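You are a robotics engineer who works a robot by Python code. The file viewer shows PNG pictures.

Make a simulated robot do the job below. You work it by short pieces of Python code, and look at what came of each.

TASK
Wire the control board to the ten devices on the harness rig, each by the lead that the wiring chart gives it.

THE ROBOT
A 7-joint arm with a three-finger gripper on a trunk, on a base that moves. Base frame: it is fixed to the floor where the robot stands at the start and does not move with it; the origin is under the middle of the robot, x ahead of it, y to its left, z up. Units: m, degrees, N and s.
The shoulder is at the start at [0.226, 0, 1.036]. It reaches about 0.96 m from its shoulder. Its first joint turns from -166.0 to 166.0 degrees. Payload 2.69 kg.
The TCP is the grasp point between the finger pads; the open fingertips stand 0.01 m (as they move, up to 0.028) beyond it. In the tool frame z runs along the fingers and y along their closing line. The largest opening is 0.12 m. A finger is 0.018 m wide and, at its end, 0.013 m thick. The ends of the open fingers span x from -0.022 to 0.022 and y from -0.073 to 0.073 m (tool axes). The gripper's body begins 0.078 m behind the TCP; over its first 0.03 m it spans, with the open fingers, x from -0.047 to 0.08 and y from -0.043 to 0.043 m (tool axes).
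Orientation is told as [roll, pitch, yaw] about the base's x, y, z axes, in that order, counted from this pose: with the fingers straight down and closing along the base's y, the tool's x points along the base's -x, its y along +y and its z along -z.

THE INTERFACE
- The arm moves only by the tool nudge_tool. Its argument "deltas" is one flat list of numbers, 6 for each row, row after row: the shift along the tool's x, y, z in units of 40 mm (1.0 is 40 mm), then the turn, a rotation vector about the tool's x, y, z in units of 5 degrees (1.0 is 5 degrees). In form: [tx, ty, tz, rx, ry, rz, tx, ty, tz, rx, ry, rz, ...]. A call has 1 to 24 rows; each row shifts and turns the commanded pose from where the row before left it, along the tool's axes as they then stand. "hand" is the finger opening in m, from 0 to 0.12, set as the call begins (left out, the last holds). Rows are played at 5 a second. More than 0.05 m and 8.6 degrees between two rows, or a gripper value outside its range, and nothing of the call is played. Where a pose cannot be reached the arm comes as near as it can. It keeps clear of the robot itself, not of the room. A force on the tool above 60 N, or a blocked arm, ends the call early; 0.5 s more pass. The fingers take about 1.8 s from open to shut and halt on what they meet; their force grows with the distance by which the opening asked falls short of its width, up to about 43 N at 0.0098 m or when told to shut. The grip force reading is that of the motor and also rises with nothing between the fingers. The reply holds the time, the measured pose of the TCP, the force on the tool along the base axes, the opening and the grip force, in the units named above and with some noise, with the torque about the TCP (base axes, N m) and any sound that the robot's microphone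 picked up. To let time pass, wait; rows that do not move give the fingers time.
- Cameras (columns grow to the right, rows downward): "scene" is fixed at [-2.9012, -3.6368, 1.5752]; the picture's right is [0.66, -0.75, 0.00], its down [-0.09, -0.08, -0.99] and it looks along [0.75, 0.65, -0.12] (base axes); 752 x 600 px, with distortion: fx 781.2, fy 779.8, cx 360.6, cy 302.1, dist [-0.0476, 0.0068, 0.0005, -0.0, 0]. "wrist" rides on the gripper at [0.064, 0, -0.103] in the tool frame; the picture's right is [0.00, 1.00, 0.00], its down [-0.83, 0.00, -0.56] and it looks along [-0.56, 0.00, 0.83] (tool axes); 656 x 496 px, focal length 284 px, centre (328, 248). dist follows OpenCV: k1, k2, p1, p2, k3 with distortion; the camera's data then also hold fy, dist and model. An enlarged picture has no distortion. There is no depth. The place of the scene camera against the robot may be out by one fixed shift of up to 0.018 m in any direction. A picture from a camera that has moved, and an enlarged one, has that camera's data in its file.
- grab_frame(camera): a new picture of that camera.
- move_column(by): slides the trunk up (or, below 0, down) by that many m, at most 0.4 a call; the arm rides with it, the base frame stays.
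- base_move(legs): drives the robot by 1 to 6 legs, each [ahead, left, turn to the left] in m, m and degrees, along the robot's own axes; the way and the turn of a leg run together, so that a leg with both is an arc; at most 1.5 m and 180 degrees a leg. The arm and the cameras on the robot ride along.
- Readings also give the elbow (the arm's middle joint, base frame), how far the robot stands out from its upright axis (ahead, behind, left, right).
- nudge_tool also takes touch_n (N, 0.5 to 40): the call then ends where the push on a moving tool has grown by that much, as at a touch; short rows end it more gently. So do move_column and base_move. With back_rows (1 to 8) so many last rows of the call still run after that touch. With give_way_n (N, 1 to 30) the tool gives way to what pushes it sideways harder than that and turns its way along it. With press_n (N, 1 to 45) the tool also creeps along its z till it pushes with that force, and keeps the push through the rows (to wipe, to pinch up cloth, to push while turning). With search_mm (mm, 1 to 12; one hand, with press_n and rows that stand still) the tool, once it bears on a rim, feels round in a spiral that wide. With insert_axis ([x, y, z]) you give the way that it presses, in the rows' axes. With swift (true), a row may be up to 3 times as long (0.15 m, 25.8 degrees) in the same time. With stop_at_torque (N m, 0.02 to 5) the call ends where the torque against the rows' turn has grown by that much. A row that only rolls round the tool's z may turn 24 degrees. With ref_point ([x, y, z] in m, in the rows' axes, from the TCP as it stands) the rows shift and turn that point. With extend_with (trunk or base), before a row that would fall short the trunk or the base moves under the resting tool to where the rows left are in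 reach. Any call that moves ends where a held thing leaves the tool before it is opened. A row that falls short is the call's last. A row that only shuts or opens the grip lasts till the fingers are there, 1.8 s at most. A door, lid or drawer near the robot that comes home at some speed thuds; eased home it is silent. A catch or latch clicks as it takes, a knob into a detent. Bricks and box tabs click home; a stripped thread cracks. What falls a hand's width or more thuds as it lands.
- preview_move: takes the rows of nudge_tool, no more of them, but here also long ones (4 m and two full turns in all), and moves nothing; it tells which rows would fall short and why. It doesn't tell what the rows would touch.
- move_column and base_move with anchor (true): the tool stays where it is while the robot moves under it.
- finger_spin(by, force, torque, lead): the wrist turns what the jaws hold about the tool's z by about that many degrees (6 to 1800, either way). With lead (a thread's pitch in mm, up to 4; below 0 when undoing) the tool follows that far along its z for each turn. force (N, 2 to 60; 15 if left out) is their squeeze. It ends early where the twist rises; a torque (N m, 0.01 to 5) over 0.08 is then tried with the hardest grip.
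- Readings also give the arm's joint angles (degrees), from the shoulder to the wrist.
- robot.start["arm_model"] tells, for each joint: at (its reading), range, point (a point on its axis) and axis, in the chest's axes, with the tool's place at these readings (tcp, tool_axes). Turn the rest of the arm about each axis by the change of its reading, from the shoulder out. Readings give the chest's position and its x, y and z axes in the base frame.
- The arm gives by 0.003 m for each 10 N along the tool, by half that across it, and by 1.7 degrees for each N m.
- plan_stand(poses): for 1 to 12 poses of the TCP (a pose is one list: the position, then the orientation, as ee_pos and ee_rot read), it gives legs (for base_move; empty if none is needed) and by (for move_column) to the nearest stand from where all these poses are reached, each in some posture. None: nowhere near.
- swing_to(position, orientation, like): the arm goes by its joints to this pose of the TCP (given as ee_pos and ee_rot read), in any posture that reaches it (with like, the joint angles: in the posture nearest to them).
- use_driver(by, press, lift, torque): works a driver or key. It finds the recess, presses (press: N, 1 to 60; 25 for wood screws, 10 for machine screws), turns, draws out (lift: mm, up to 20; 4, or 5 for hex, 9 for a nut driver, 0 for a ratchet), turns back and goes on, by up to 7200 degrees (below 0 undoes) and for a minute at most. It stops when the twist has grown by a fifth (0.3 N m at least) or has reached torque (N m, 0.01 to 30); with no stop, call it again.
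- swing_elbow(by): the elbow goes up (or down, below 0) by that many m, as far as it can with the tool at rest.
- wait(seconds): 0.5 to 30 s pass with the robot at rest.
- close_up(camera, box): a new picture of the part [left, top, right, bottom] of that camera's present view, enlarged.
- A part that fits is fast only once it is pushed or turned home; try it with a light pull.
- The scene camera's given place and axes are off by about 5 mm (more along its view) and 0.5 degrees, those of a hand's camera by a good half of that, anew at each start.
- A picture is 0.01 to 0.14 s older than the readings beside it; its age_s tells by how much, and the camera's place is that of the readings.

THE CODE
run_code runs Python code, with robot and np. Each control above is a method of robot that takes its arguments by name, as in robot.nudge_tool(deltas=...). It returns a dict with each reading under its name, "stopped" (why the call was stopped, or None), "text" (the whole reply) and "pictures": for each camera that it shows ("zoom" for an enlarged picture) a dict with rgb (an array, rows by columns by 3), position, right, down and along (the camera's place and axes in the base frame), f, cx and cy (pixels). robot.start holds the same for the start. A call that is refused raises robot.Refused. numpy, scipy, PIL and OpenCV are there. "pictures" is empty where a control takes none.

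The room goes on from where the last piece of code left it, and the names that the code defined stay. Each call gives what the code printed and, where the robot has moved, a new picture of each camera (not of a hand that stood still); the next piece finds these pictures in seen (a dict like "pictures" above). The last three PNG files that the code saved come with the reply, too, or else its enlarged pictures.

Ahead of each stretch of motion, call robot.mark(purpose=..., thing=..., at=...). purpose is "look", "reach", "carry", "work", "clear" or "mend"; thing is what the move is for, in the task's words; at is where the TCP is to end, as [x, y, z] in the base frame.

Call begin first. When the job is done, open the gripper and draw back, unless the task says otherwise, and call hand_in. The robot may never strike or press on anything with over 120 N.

Request:
begin()

```text
The code runs in /workdir/runs/start0.
time_s: 0.0
ee_pos: [0.5929, 0.2249, 1.0012]
ee_rot: [0.0, 0.0, 0.0]
wrist_force: [0.6, 1.2, -1.0]
moment: [0.01, -0.01, -0.01]
finger_gap: 0.12
grip_force: 0.0
joint angles: [22.1, 95.7, -63.4, 109.2, 105.1, -112.9, 91.5]
elbow: [0.567, -0.1068, 1.0857]
trunk travel left (down, up): [-0.613, 0.001]
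robot x, y, heading: [0.0001, -0.0006, -0.1]
stands out: [0.656, 0.306, 0.306, 0.306]
chest position: [0.1265, -0.0006, 1.036]
chest axes: [[1.0, 0.0, 0.0], [0.0, 1.0, 0.0], [0.0, 0.0, 1.0]]
at 0 s; pictures: scene, wrist
```

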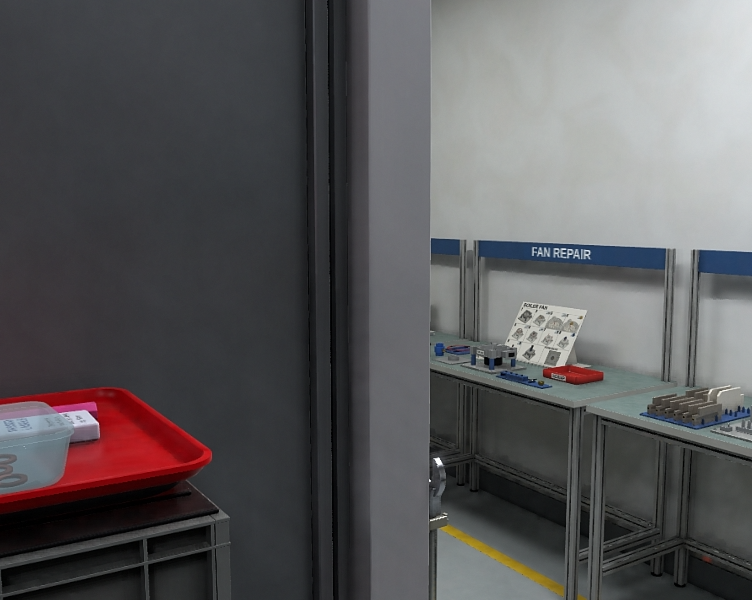

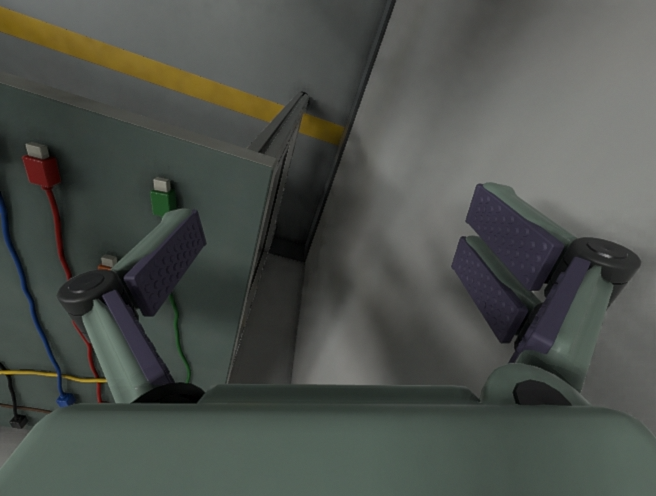

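```python
s=robot.start
for k,v in s.items():
    if k=='pictures':
        for c,p in v.items():
            print(c,{a:(b if a!='rgb' else b.shape) for a,b in p.items()})
    else: print(k,v)
print([m for m in dir(robot) if not m.startswith('_')])
```

```text
stopped None
text time_s: 0.0
ee_pos: [0.5929, 0.2249, 1.0012]
ee_rot: [0.0, 0.0, 0.0]
wrist_force: [0.6, 1.2, -1.0]
moment: [0.01, -0.01, -0.01]
finger_gap: 0.12
grip_force: 0.0
joint angles: [22.1, 95.7, -63.4, 109.2, 105.1, -112.9, 91.5]
elbow: [0.567, -0.1068, 1.0857]
trunk travel left (down, up): [-0.613, 0.001]
robot x, y, heading: [0.0001, -0.0006, -0.1]
stands out: [0.656, 0.306, 0.306, 0.306]
chest position: [0.1265, -0.0006, 1.036]
chest axes: [[1.0, 0.0, 0.0], [0.0, 1.0, 0.0], [0.0, 0.0, 1.0]]
time_s 0.0
ee_pos [0.5929, 0.2249, 1.0012]
ee_rot [0.0, 0.0, 0.0]
wrist_force [0.6, 1.2, -1.0]
moment [0.01, -0.01, -0.01]
finger_gap 0.12
grip_force 0.0
joint angles [22.1, 95.7, -63.4, 109.2, 105.1, -112.9, 91.5]
elbow [0.567, -0.1068, 1.0857]
trunk travel left (down, up) [-0.613, 0.001]
robot x, y, heading [0.0001, -0.0006, -0.1]
stands out [0.656, 0.306, 0.306, 0.306]
chest position [0.1265, -0.0006, 1.036]
chest axes [[1.0, 0.0, 0.0], [0.0, 1.0, 0.0], [0.0, 0.0, 1.0]]
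scene {'position': array([-2.9012, -3.6368,  1.5752]), 'right': array([ 0.6577, -0.7533,  0.    ]), 'down': array([-0.0886, -0.0773, -0.9931]), 'along': array([ 0.748 ,  0.6531, -0.1176]), 'f': 781.2, 'cx': 360.6, 'cy': 302.1, 'fy': 779.8, 'dist': array([-0.0476,  0.0068,  0.0005, -0.    ,  0.    ]), 'model': 'radial', 'age_s': 0.131, 'rgb': (600, 752, 3)}
wrist {'position': array([0.5268, 0.2224, 1.1023]), 'right': array([-5.1e-03,  1.0e+00, -4.0e-04]), 'down': array([0.8318, 0.0045, 0.555 ]), 'along': array([ 0.555 ,  0.0025, -0.8319]), 'f': 283.8, 'cx': 328.0, 'cy': 248.0, 'age_s': 0.128, 'rgb': (496, 656, 3)}
arm_model {'at': [22.11, 95.69, -63.39, 109.23, 105.12, -112.85, 91.53], 'range': [[-164.0, 164.0], [-66.0, 124.0], [-147.0, 147.0], [2.0, 147.0], [-164.0, 164.0], [-115.0, 115.0], [-172.0, 172.0]], 'point': [[0.1, 0.0, 0.1], [0.1, 0.0, 0.0], [0.1996, -0.0404, 0.0107], [0.4423, -0.105, 0.0514], [0.4736, -0.0015, 0.1046], [0.4675, 0.224, 0.1997], [0.4675, 0.224, 0.1297]], 'axis': [[0.0, 0.0, -1.0], [-0.3764, -0.9265, 0.0], [0.9219, -0.3745, 0.0991], [-0.2507, -0.3817, 0.8897], [-0.0247, 0.9212, 0.3882], [0.9996, 0.0269, 0.0], [0.0, -0.0001, -1.0]], 'slides': [False, False, False, False, False, False, False], 'tcp': [0.4675, 0.2239, -0.0357], 'tool_axes': [[-1.0, -0.0002, 0.0], [-0.0002, 1.0, -0.0001], [0.0, -0.0001, -1.0]]}
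['Refused', 'start']
at 0 s; pictures: none, as the robot has not moved
```

```python
import numpy as np, cv2, json
from PIL import Image
from scipy.spatial.transform import Rotation as Rot
def save(p,name,rot=True,scale=1,gain=1.0):
    a=p['rgb'] if isinstance(p,dict) else p
    if gain!=1: a=np.clip((a/255.)**(1/gain)*255,0,255).astype(np.uint8)
    if rot: a=a[::-1,::-1]
    a=np.ascontiguousarray(a)
    if scale!=1: a=cv2.resize(a,None,fx=scale,fy=scale,interpolation=cv2.INTER_CUBIC)
    Image.fromarray(a).save(name)
r=robot.grab_frame(camera='wrist')
print(r.keys()); print(r['text'])
p0=r['pictures']['wrist']
save(p0,'a.png',scale=2,gain=1.4)
z=robot.close_up(camera='wrist',box=[0,120,328,440])
print({k:(v if k!='rgb' else v.shape) for k,v in z['pictures']['zoom'].items()})
save(z['pictures']['zoom'],'b.png',gain=1.4)
z=robot.close_up(camera='scene',box=[400,400,600,600])
save(z['pictures']['zoom'],'c.png',rot=False)
```

```text
dict_keys(['stopped', 'text', 'taken', 'pictures'])
taken
{'position': array([0.5268, 0.2224, 1.1023]), 'right': array([-5.1e-03,  1.0e+00, -4.0e-04]), 'down': array([0.8318, 0.0045, 0.555 ]), 'along': array([ 0.555 ,  0.0025, -0.8319]), 'f': 439.9, 'cx': 508.4, 'cy': 198.4, 'age_s': 0.128, 'rgb': (496, 656, 3)}
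at 0 s; pictures: a.png, b.png, c.png
```

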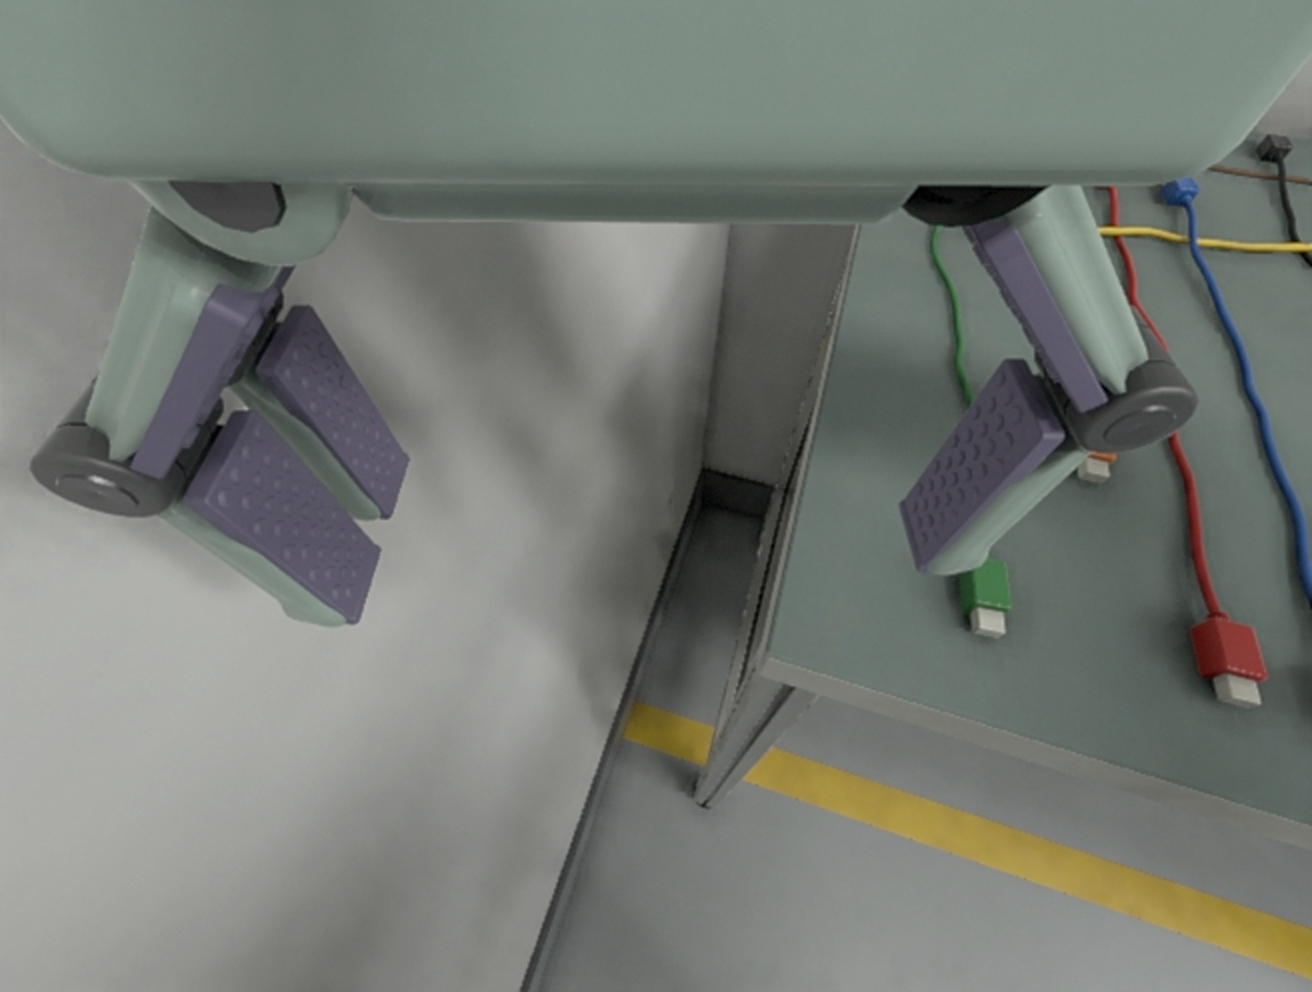

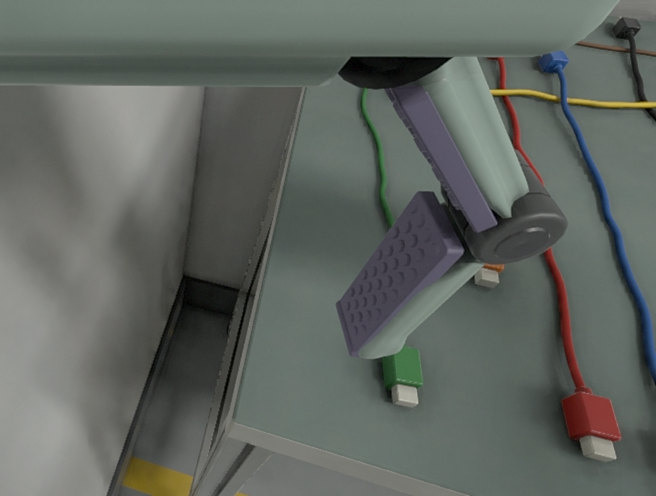

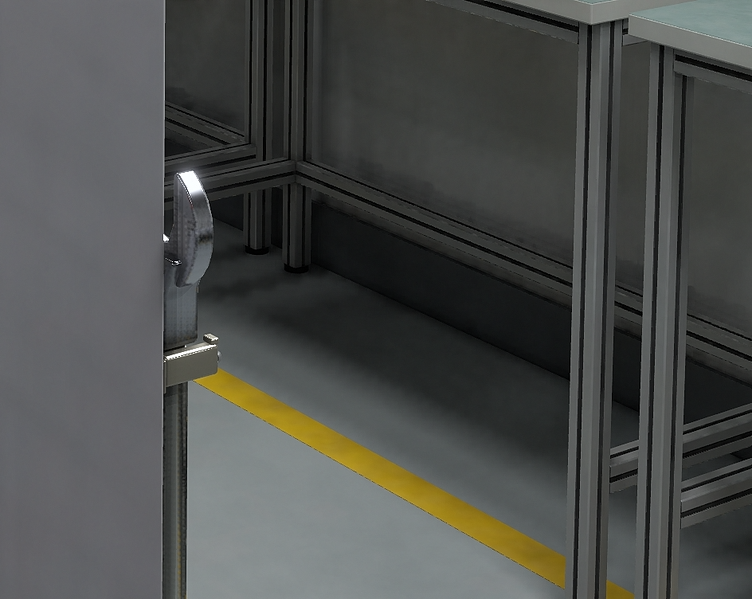

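```python
def ray(p,u,v):
    d=p['along']+p['right']*(u-p['cx'])/p['f']+p['down']*(v-p['cy'])/p.get('fy',p['f'])
    return d/np.linalg.norm(d)
def onz(p,u,v,z):
    d=ray(p,u,v); return p['position']+d*(z-p['position'][2])/d[2]
def proj(p,X):
    d=np.asarray(X,float)-p['position']
    w=d@p['along']
    return np.stack([p['cx']+p['f']*(d@p['right'])/w,p['cy']+p.get('fy',p['f'])*(d@p['down'])/w],-1)
def unrot(u,v,s=2): return 656-u/s-0.5,496-v/s-0.5
for n,(u,v) in dict(wallbase1=(703,505),wallbase2=(535,990),foot=(703,805),y1=(635,703),y2=(1310,942),back=(765,517)).items():
    print(n,onz(p0,*unrot(u,v),0).round(3))
for zz in (0.75,0.8,0.85,0.9):
    print(zz,[onz(p0,*unrot(u,v),zz).round(3) for u,v in [(768,658),(1310,818),(860,228),(1270,150),(1228,650),(987,585)]])
z=robot.close_up(camera='scene',box=[420,290,620,420])
save(z['pictures']['zoom'],'c.png',rot=False)
ps=s['pictures']['scene']
for zz in (0.75,0.8,0.85,0.9):
    print(zz,[onz(ps,u,v,zz).round(3) for u,v in [(573,402),(432,365),(672,383),(587,405),(750,447)]])
print(onz(ps,450,532,0),onz(ps,560,590,0))
```

```text
wallbase1 [1.235 0.115 0.   ]
wallbase2 [0.383 0.398 0.   ]
foot [0.625 0.14  0.   ]
y1 [0.793 0.261 0.   ]
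y2 [ 0.445 -0.781  0.   ]
back [ 1.203 -0.025  0.   ]
0.75 [array([0.64 , 0.152, 0.75 ]), array([ 0.554, -0.132,  0.75 ]), array([1.112, 0.002, 0.75 ]), array([ 1.287, -0.546,  0.75 ]), array([ 0.646, -0.139,  0.75 ]), array([ 0.69 , -0.001,  0.75 ])]
0.8 [array([0.624, 0.162, 0.8  ]), array([ 0.55 , -0.082,  0.8  ]), array([1.029, 0.034, 0.8  ]), array([ 1.179, -0.437,  0.8  ]), array([ 0.629, -0.088,  0.8  ]), array([0.667, 0.031, 0.8  ])]
0.85 [array([0.608, 0.172, 0.85 ]), array([ 0.546, -0.031,  0.85 ]), array([0.946, 0.065, 0.85 ]), array([ 1.071, -0.328,  0.85 ]), array([ 0.612, -0.036,  0.85 ]), array([0.644, 0.062, 0.85 ])]
0.9 [array([0.592, 0.182, 0.9  ]), array([0.542, 0.019, 0.9  ]), array([0.863, 0.096, 0.9  ]), array([ 0.963, -0.219,  0.9  ]), array([0.595, 0.015, 0.9  ]), array([0.621, 0.094, 0.9  ])]
0.75 [array([ 0.184, -2.159,  0.75 ]), array([ 0.442, -1.224,  0.75 ]), array([ 0.843, -2.347,  0.75 ]), array([ 0.175, -2.228,  0.75 ]), array([-0.008, -2.918,  0.75 ])]
0.8 [array([-0.003, -2.249,  0.8  ]), array([ 0.239, -1.37 ,  0.8  ]), array([ 0.616, -2.425,  0.8  ]), array([-0.011, -2.313,  0.8  ]), array([-0.183, -2.961,  0.8  ])]
0.85 [array([-0.189, -2.338,  0.85 ]), array([ 0.037, -1.517,  0.85 ]), array([ 0.389, -2.503,  0.85 ]), array([-0.198, -2.398,  0.85 ]), array([-0.358, -3.005,  0.85 ])]
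0.9 [array([-0.376, -2.428,  0.9  ]), array([-0.166, -1.663,  0.9  ]), array([ 0.162, -2.582,  0.9  ]), array([-0.384, -2.484,  0.9  ]), array([-0.534, -3.049,  0.9  ])]
[ 1.58522492e-01 -1.54834230e+00 -2.22044605e-16] [-0.02837878 -2.23064266  0.        ]
at 0 s; pictures: c.png
```

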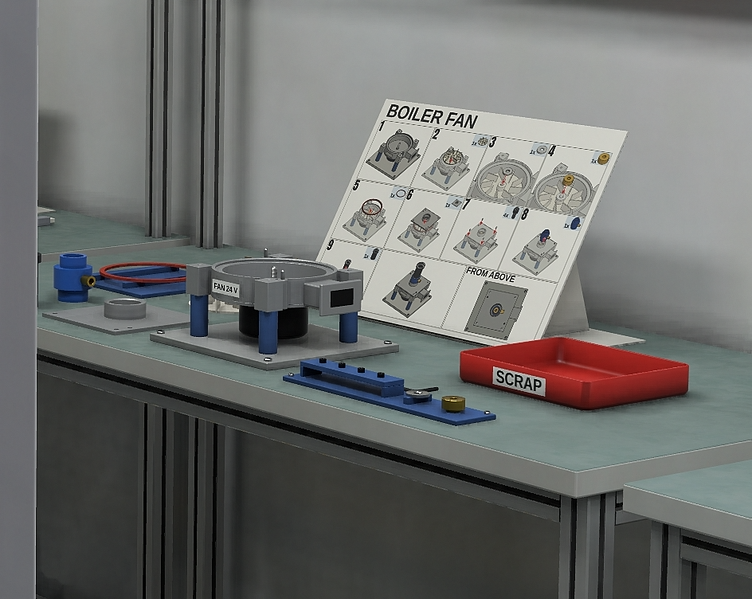

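```python
R0=np.diag([-1.,1.,-1.])
def Rof(rot): return Rot.from_euler('xyz',rot,degrees=True).as_matrix()@R0
def rotof(R): return Rot.from_matrix(R@R0.T).as_euler('xyz',degrees=True)
ST={'r':robot.start}
LOG=[]
def upd(r):
    if 'ee_pos' in r: ST['r']=r
    LOG.append(r); return r
def cur():
    r=ST['r']; return np.array(r['ee_pos'],float),Rof(r['ee_rot'])
def rows_for(way,p=None,R=None,step=0.04,dang=7.0,ease=True):
    """way: list of (pos,R); returns rows along the polyline"""
    if p is None: p,R=cur()
    poses=[]; pa,Ra=p,R
    for w in way:
        pb,Rb=np.array(w[0],float),w[1]
        st=w[2] if len(w)>2 else step
        rv=Rot.from_matrix(Ra.T@Rb).as_rotvec()
        n=max(1,int(np.ceil(max(np.linalg.norm(pb-pa)/st,np.degrees(np.linalg.norm(rv))/dang)-1e-6)))
        for i in range(1,n+1):
            t=i/n
            poses.append((pa+(pb-pa)*t,Ra@Rot.from_rotvec(rv*t).as_matrix()))
        pa,Ra=pb,Rb
    return rows_of(poses,p,R)
def rows_of(poses,p,R):
    rows=[]
    for pb,Rb in poses:
        rows.append(np.r_[R.T@(pb-p)/0.04,np.degrees(Rot.from_matrix(R.T@Rb).as_rotvec())/5]); p,R=pb,Rb
    return np.array(rows)
def brief(r):
    print({k:r.get(k) for k in ('time_s','ee_pos','ee_rot','wrist_force','moment','finger_gap','grip_force','joint angles','elbow','stopped') if k in r})
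H=np.radians(-18.3)
def W(a,b,z): return np.array([a*np.cos(H)-b*np.sin(H),a*np.sin(H)+b*np.cos(H),z])
def B(X): X=np.asarray(X); return np.stack([X[...,0]*np.cos(H)+X[...,1]*np.sin(H),-X[...,0]*np.sin(H)+X[...,1]*np.cos(H),X[...,2]],-1)
tgt=W(0.55,-0.15,1.2); Rt=Rof([0,0,-18.3])
rows=rows_for([(tgt,Rt)])
print(len(rows),tgt)
print(robot.preview_move(deltas=rows.ravel().tolist())['text'])
```

```text
15 [ 0.47508514 -0.31510967  1.2       ]
would fall short: row 11, 12, 13, 14, 15 (row 11: the arm would meet the robot's body; short by 0.04 m and 1.0 degrees; no clear posture reaches the last pose from here; it does with the base 0.071 m ahead and -0.071 to the left; it does with the tool turned by [-14.0, 5.0, 0.0] degrees about the base axes; with extend_with the robot looks for a place from which the rows are in reach)
at 0 s; pictures: scene, wrist
```

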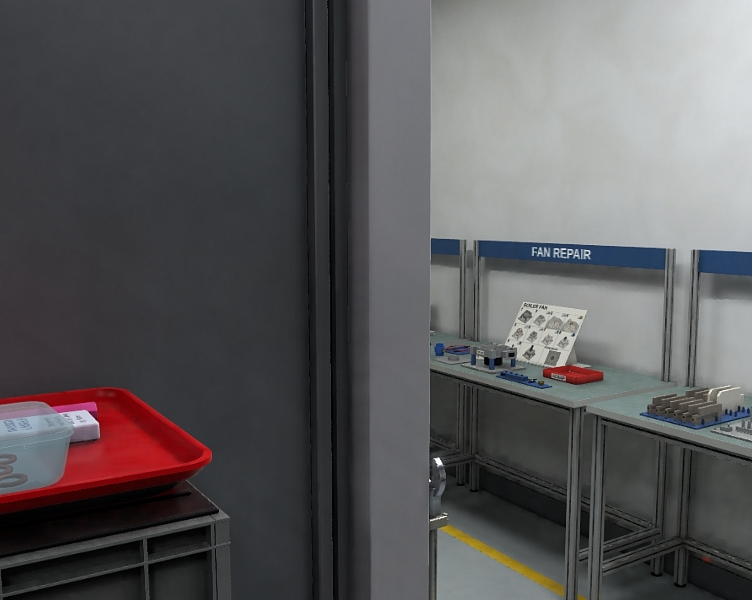

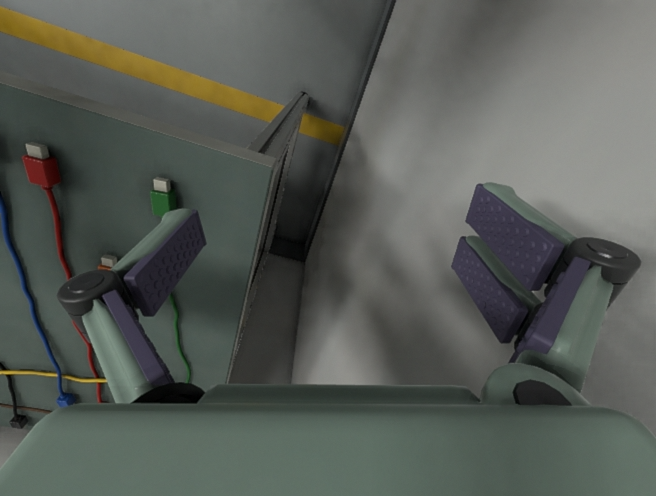

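```python
AM=robot.start['arm_model']
Q0=np.array(AM['at']); RNG=np.array(AM['range']); PT=np.array(AM['point']); AX=np.array(AM['axis']); AX/=np.linalg.norm(AX,axis=1)[:,None]
TCP0=np.array(AM['tcp']); TA0=np.array(AM['tool_axes']).T
def fk(q,allp=False):
    R=np.eye(3); t=np.zeros(3); pts=[]; axs=[]
    for i in range(7):
        pts.append(R@PT[i]+t); axs.append(R@AX[i])
        Ri=Rot.from_rotvec(AX[i]*np.radians(q[i]-Q0[i])).as_matrix()
        ti=PT[i]-Ri@PT[i]
        t=R@ti+t; R=R@Ri
    if allp: return R@TCP0+t,R@TA0,np.array(pts),np.array(axs)
    return R@TCP0+t,R@TA0
print(fk(np.zeros(7),True))
for a,b,z,rot in [(0.6,-0.1,1.15,[0,0,-18.3]),(0.6,0.0,1.15,[0,0,-18.3]),(0.65,-0.1,1.15,[0,0,-18.3]),(0.6,-0.1,1.1,[0,0,-18.3]),(0.6,0.0,1.2,[-15,0,-18.3]),(0.6,0.0,1.2,[-15,-10,-18.3]),(0.58,0.05,1.15,[-20,0,-18.3])]:
    rows=rows_for([(W(a,b,z),Rof(rot))])
    print(a,b,z,rot,robot.preview_move(deltas=rows.ravel().tolist())['text'])
```

```text
(array([ 9.99520272e-02,  9.17429644e-05, -9.55422961e-01]), array([[-1.00000001e+00,  7.86024452e-05, -8.80887764e-05],
       [ 7.85878627e-05,  1.00000001e+00,  1.65568013e-04],
       [ 8.80817903e-05,  1.65561092e-04, -9.99999987e-01]]), array([[ 1.00000000e-01,  0.00000000e+00,  1.00000000e-01],
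       [ 1.00000000e-01,  0.00000000e+00,  0.00000000e+00],
       [ 9.99908905e-02,  5.88376612e-05, -1.08012992e-01],
       [ 1.35215814e-01,  3.93280538e-05, -3.59989468e-01],
       [ 9.99240603e-02,  6.49368389e-05, -4.75213907e-01],
       [ 9.99657891e-02,  1.36417100e-04, -7.20022941e-01],
       [ 9.99666204e-02,  1.47818009e-04, -7.90022941e-01]]), array([[ 0.00000000e+00,  0.00000000e+00, -1.00000000e+00],
       [ 9.42937686e-07, -1.00000000e+00,  0.00000000e+00],
       [-4.48457851e-05,  2.89092368e-05, -9.99999999e-01],
       [-5.57439501e-05, -9.99999998e-01, -2.44969180e-05],
       [-1.01145341e-04,  7.27118274e-05, -9.99999992e-01],
       [-7.78689276e-05, -9.99999984e-01, -1.62871050e-04],
       [-8.80887760e-05,  1.65568012e-04, -9.99999982e-01]]))
0.6 -0.1 1.15 [0, 0, -18.3] would fall short: row 12, 13, 14 (row 12: the arm would meet the robot's body; short by 0.005 m and 0.0 degrees; another posture of the arm reaches the last pose; with extend_with the robot looks for a place from which the rows are in reach)
0.6 0.0 1.15 [0, 0, -18.3] would fall short: row 11 (row 11: the arm would meet the robot's body; short by 0.041 m and 2.0 degrees; another posture of the arm reaches the last pose; with extend_with the robot looks for a place from which the rows are in reach)
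0.65 -0.1 1.15 [0, 0, -18.3] would fall short: row 12, 13, 14 (row 12: the arm would meet the robot's body; short by 0.005 m and 0.0 degrees; another posture of the arm reaches the last pose; with extend_with the robot looks for a place from which the rows are in reach)
0.6 -0.1 1.1 [0, 0, -18.3] every row is in reach
0.6 0.0 1.2 [-15, 0, -18.3] would fall short: row 9, 10, 11, 12 (row 9: the arm would meet the robot's body; short by 0.037 m and 2.0 degrees; another posture of the arm reaches the last pose; with extend_with the robot looks for a place from which the rows are in reach)
0.6 0.0 1.2 [-15, -10, -18.3] would fall short: row 9, 10, 11, 12 (row 9: the arm would meet the robot's body; short by 0.025 m and 2.0 degrees; another posture of the arm reaches the last pose; with extend_with the robot looks for a place from which the rows are in reach)
0.58 0.05 1.15 [-20, 0, -18.3] would fall short: row 8, 9, 10 (row 8: the arm would meet the robot's body; short by 0.016 m and 1.0 degrees; another posture of the arm reaches the last pose; with extend_with the robot looks for a place from which the rows are in reach)
at 0 s; pictures: scene, wrist
```

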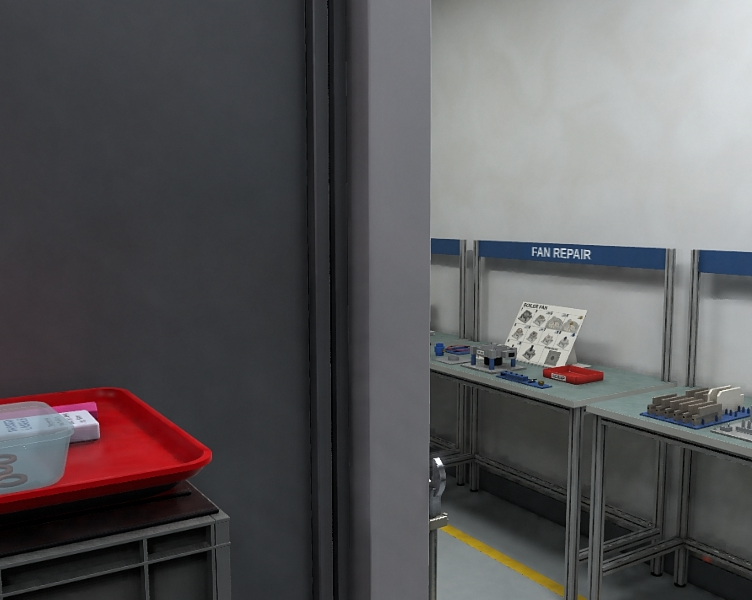

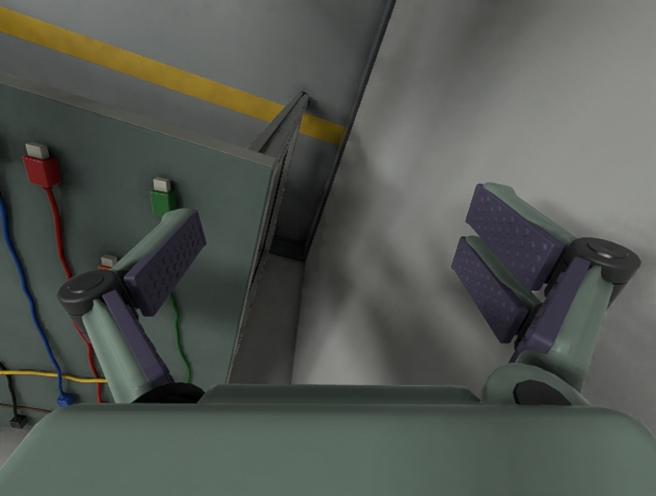

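```python
def play(rows,**kw):
    rows=np.asarray(rows); r=None
    for i in range(0,len(rows),24):
        r=upd(robot.nudge_tool(deltas=rows[i:i+24].ravel().tolist(),**kw))
        if r['stopped']: break
    return r
tgt=W(0.58,-0.13,1.1)
rows=rows_for([(tgt,Rof([0,0,-18.3]))])
pv=robot.preview_move(deltas=rows.ravel().tolist())['text']; print(pv)
if pv.startswith('every'):
    robot.mark(purpose='look',thing='harness rig and wiring chart',at=tgt.tolist())
    r=play(rows); print(r['text'])
    p1=robot.grab_frame(camera='wrist')['pictures']['wrist']
    save(p1,'a.png',scale=2,gain=1.3)
```

```text
every row is in reach
time_s: 3.4
ee_pos: [0.5097, -0.3062, 1.1013]
ee_rot: [0.2, 0.2, -18.1]
wrist_force: [0.0, 0.0, 0.1]
moment: [0.01, 0.0, 0.0]
finger_gap: 0.12
grip_force: 0.1
joint angles: [102.4, 110.5, -60.0, 100.3, 118.2, -113.6, 27.6]
elbow: [0.1823, -0.3316, 1.1768]
joints allow a turn about the tool's z of: [0.0, -200.0]
trunk travel left (down, up): [-0.613, 0.001]
robot x, y, heading: [0.0001, -0.0006, -0.1]
stands out: [0.558, 0.306, 0.306, 0.401]
chest position: [0.1266, -0.0005, 1.0361]
chest axes: [[1.0, 0.0001, -0.0001], [-0.0001, 1.0, -0.0001], [0.0001, 0.0001, 1.0]]
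at 3 s; pictures: scene, wrist, a.png
```

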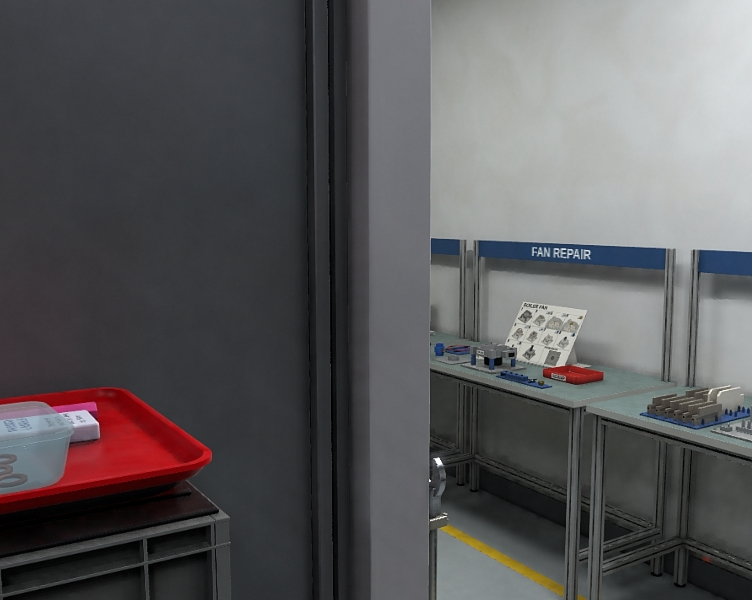

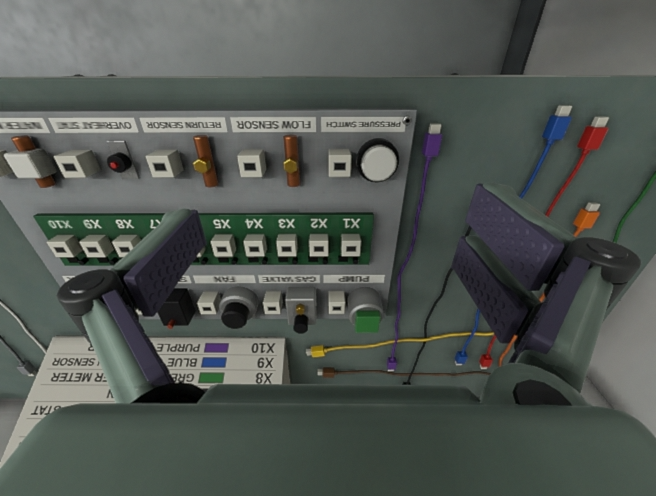

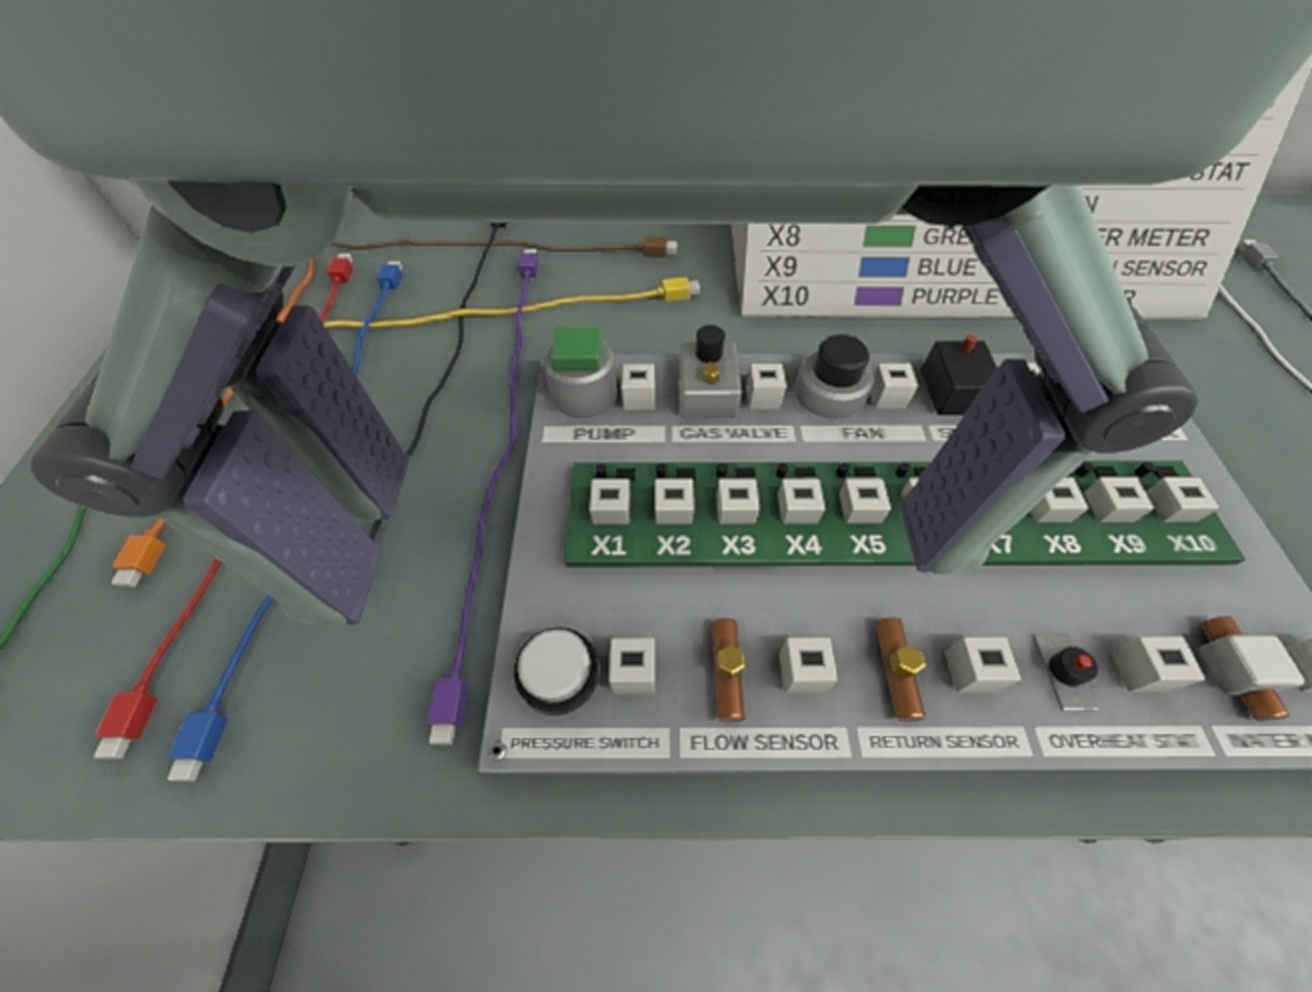

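```python
def zoom(box,name=None,gain=1.3,scale=1.5,rotbox=True):
    """box in the rotated 2x picture's pixels (l,t,r,b)"""
    if rotbox:
        l,t,r_,b=box; box=[656-r_/2,496-b/2,656-l/2,496-t/2]
    z=robot.close_up(camera='wrist',box=[float(x) for x in box])['pictures']['zoom']
    if name: save(z,name,gain=gain,scale=scale)
    return z
Z1={}
Z1['a']=zoom([520,320,900,600],'a.png')
Z1['b']=zoom([400,600,720,820],'b.png')
Z1['c']=zoom([280,200,740,420],'c.png')
```

```text
at 3 s; pictures: a.png, b.png, c.png
```

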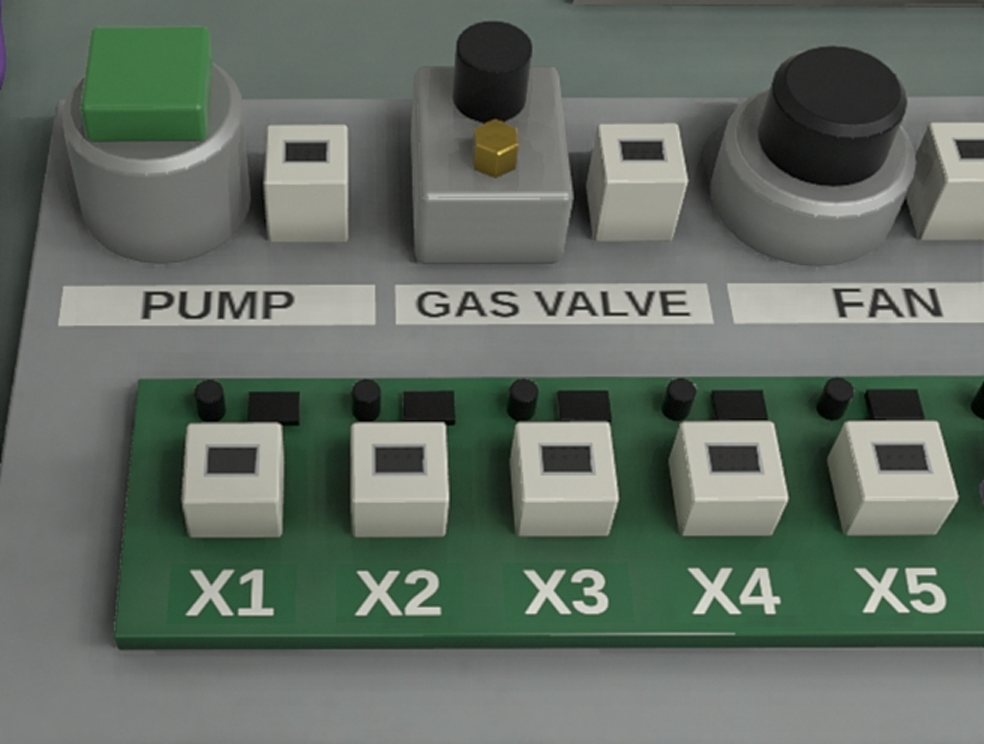

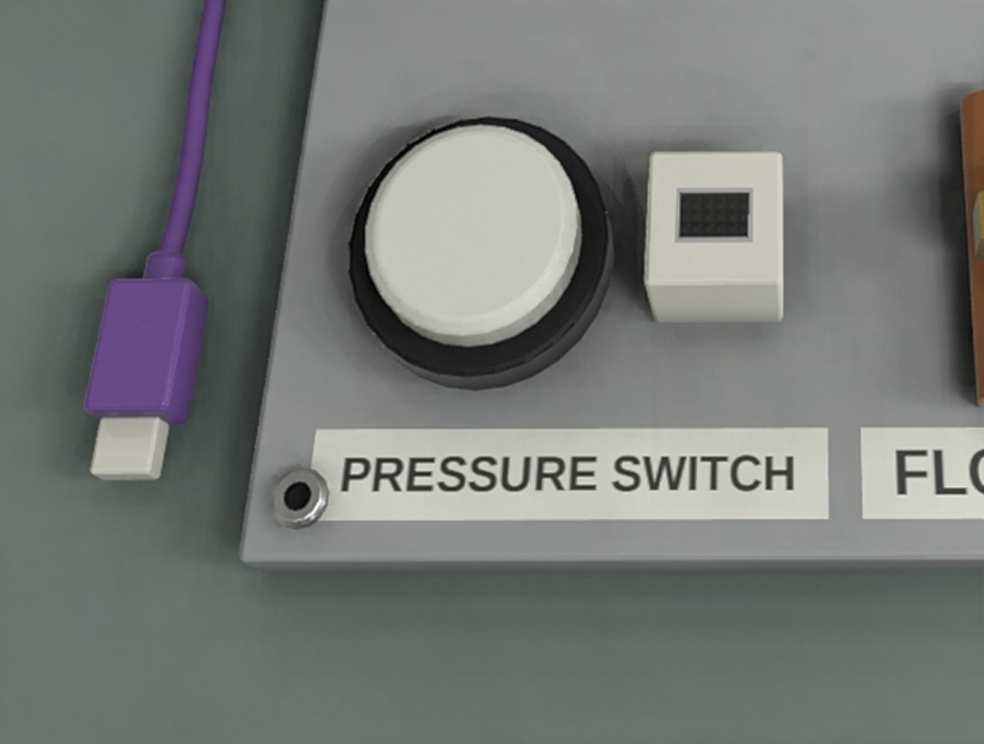

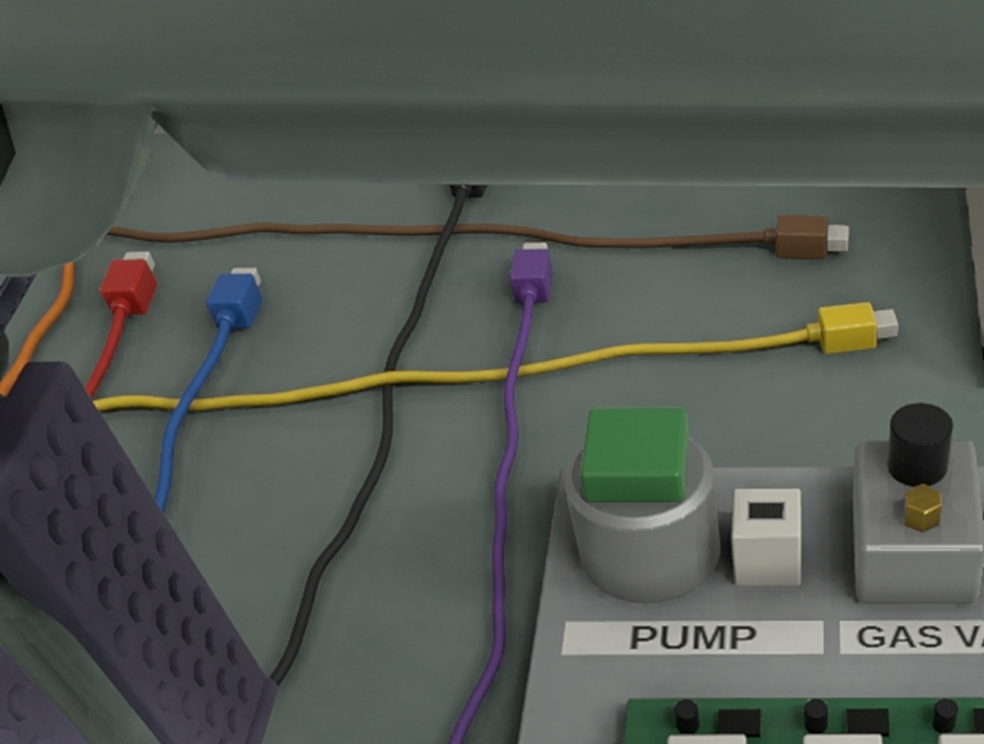

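```python
def mosaic(n=4):
    base=robot.grab_frame(camera='wrist')['pictures']['wrist']
    out=np.zeros((496*n,656*n,3),np.uint8)
    info=[]
    for i in range(n):
        for j in range(n):
            z=robot.close_up(camera='wrist',box=[656*j/n,496*i/n,656*(j+1)/n,496*(i+1)/n])['pictures']['zoom']
            out[496*i:496*(i+1),656*j:656*(j+1)]=z['rgb']; info.append((z['f'],z['cx']+656*j,z['cy']+496*i))
    f,cx,cy=np.mean(info,0)
    # stored turned by 180 degrees so that it reads upright
    return dict(rgb=np.ascontiguousarray(out[::-1,::-1]),position=z['position'],right=-z['right'],down=-z['down'],along=z['along'],f=f,cx=656*n-cx,cy=496*n-cy,pose=cur(),info=info)
M1=mosaic(4)
print(M1['info'][:5],M1['f'],M1['cx'],M1['cy'])
def show(M,name,box=None,scale=1,gain=1.3):
    a=M['rgb']
    if box is not None: a=a[int(box[1]):int(box[3]),int(box[0]):int(box[2])]
    save(a,name,rot=False,scale=scale,gain=gain)
show(M1,'a.png',(0,300,1400,1700))
show(M1,'b.png',(1300,100,2624,1600))
```

```text
[(1135.2, 1312.0, 992.0), (1135.2, 1312.0, 992.0), (1135.2, 1312.0, 992.0), (1135.2, 1312.0, 992.0), (1135.2, 1312.0, 992.0)] 1135.2000000000003 1312.0 992.0
at 3 s; pictures: a.png, b.png
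```

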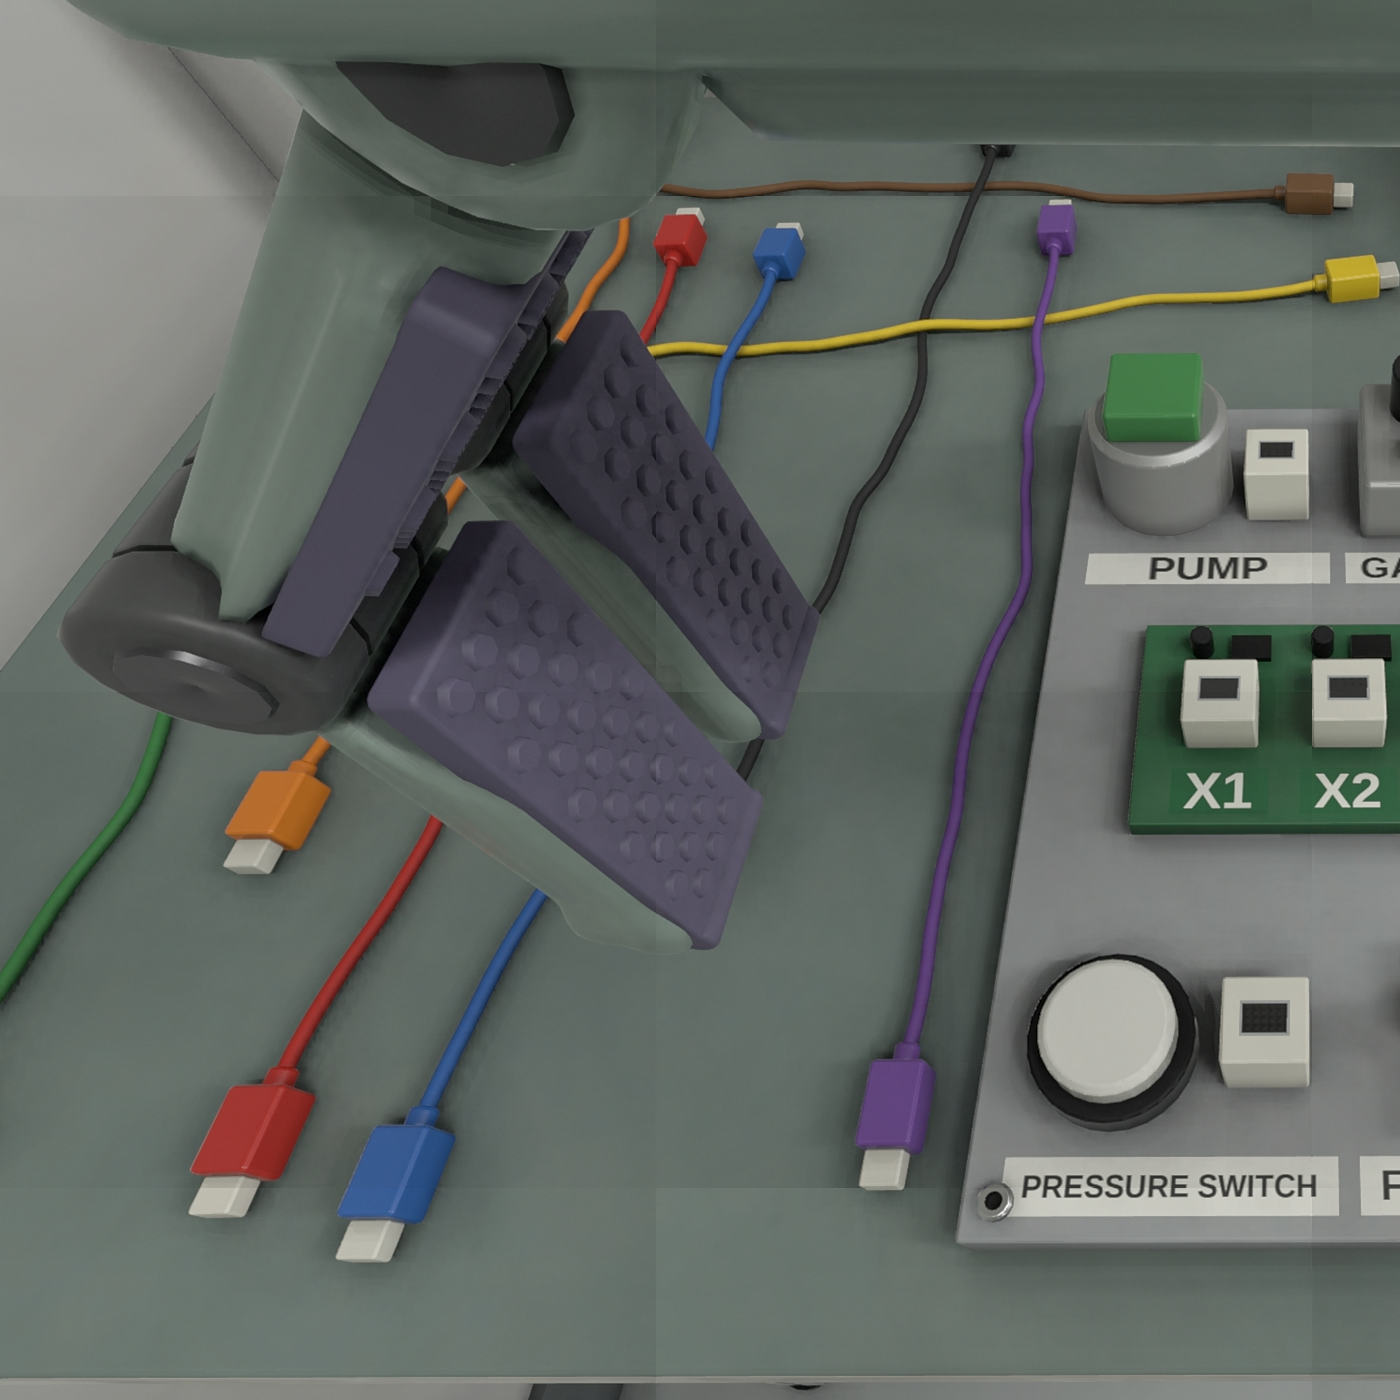

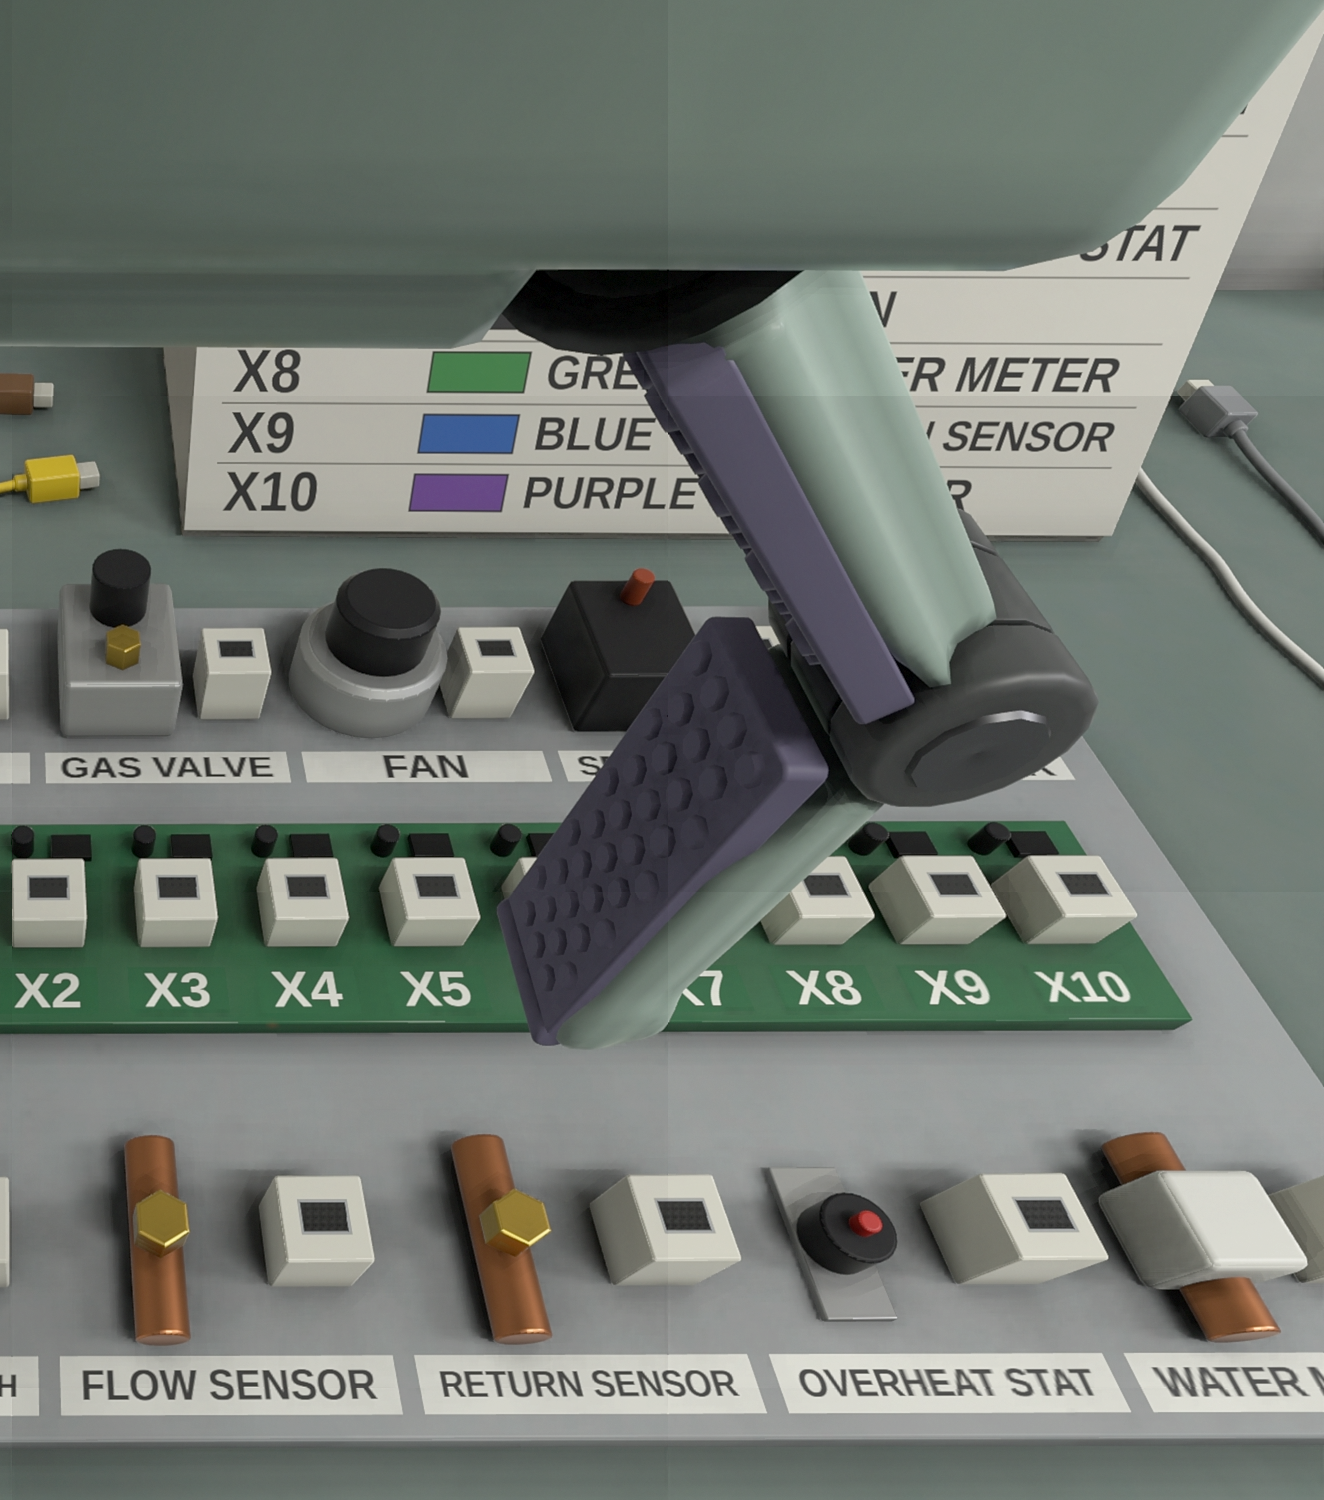

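```python
def tri(obs):
    A=np.zeros((3,3)); b=np.zeros(3)
    for p,(u,v) in obs:
        d=ray(p,u,v); Mx=np.eye(3)-np.outer(d,d); A+=Mx; b+=Mx@p['position']
    X=np.linalg.solve(A,b)
    return X,[np.round(proj(p,X)-np.array(uv),1) for p,uv in obs]
for o in ([(p0,unrot(1238,686)),(M1,(225,1492))],[(p0,unrot(1180,190)),(M1,(778,555))],[(p0,unrot(1093,466)),(M1,(252,1152))]):
    X,e=tri(o); print(B(X).round(4),e)
for n,uv in dict(chartL=(1484,632),chartR=(2412,637),edge1=(100,1678),edge2=(1300,1682),rigFL=(960,1548),rigBL=(1085,712)).items(): print(n,B(onz(M1,*uv,0.85)).round(3))
def Rb(pitch=0,yaw=0,roll=0): return Rof([roll,pitch,yaw-18.3])
for a,b,z,pt in [(0.62,-0.42,1.12,-25),(0.62,-0.42,1.15,-30),(0.6,-0.45,1.15,-25)]:
    rows=rows_for([(W(a,b,z),Rb(pt))])
    print(a,b,z,pt,Rb(pt)[:,2].round(2),robot.preview_move(deltas=rows.ravel().tolist())['text'])
```

```text
[0.5692 0.1699 0.8651] [array([0.3, 2. ]), array([-0.4,  6.1])]
[0.9882 0.1277 0.8656] [array([-0.4,  1.5]), array([2. , 4.6])]
[0.6726 0.2165 0.8652] [array([-0.1,  1.6]), array([1.3, 5.1])]
chartL [ 0.957 -0.211  0.85 ]
chartR [ 0.955 -0.649  0.85 ]
edge1 [0.527 0.193 0.85 ]
edge2 [ 0.529 -0.129  0.85 ]
rigFL [ 0.56  -0.033  0.85 ]
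rigBL [ 0.901 -0.027  0.85 ]
0.62 -0.42 1.12 -25 [ 0.4  -0.13 -0.91] every row is in reach
0.62 -0.42 1.15 -30 [ 0.47 -0.16 -0.87] every row is in reach
0.6 -0.45 1.15 -25 [ 0.4  -0.13 -0.91] every row is in reach
at 3 s; pictures: scene, wrist
```

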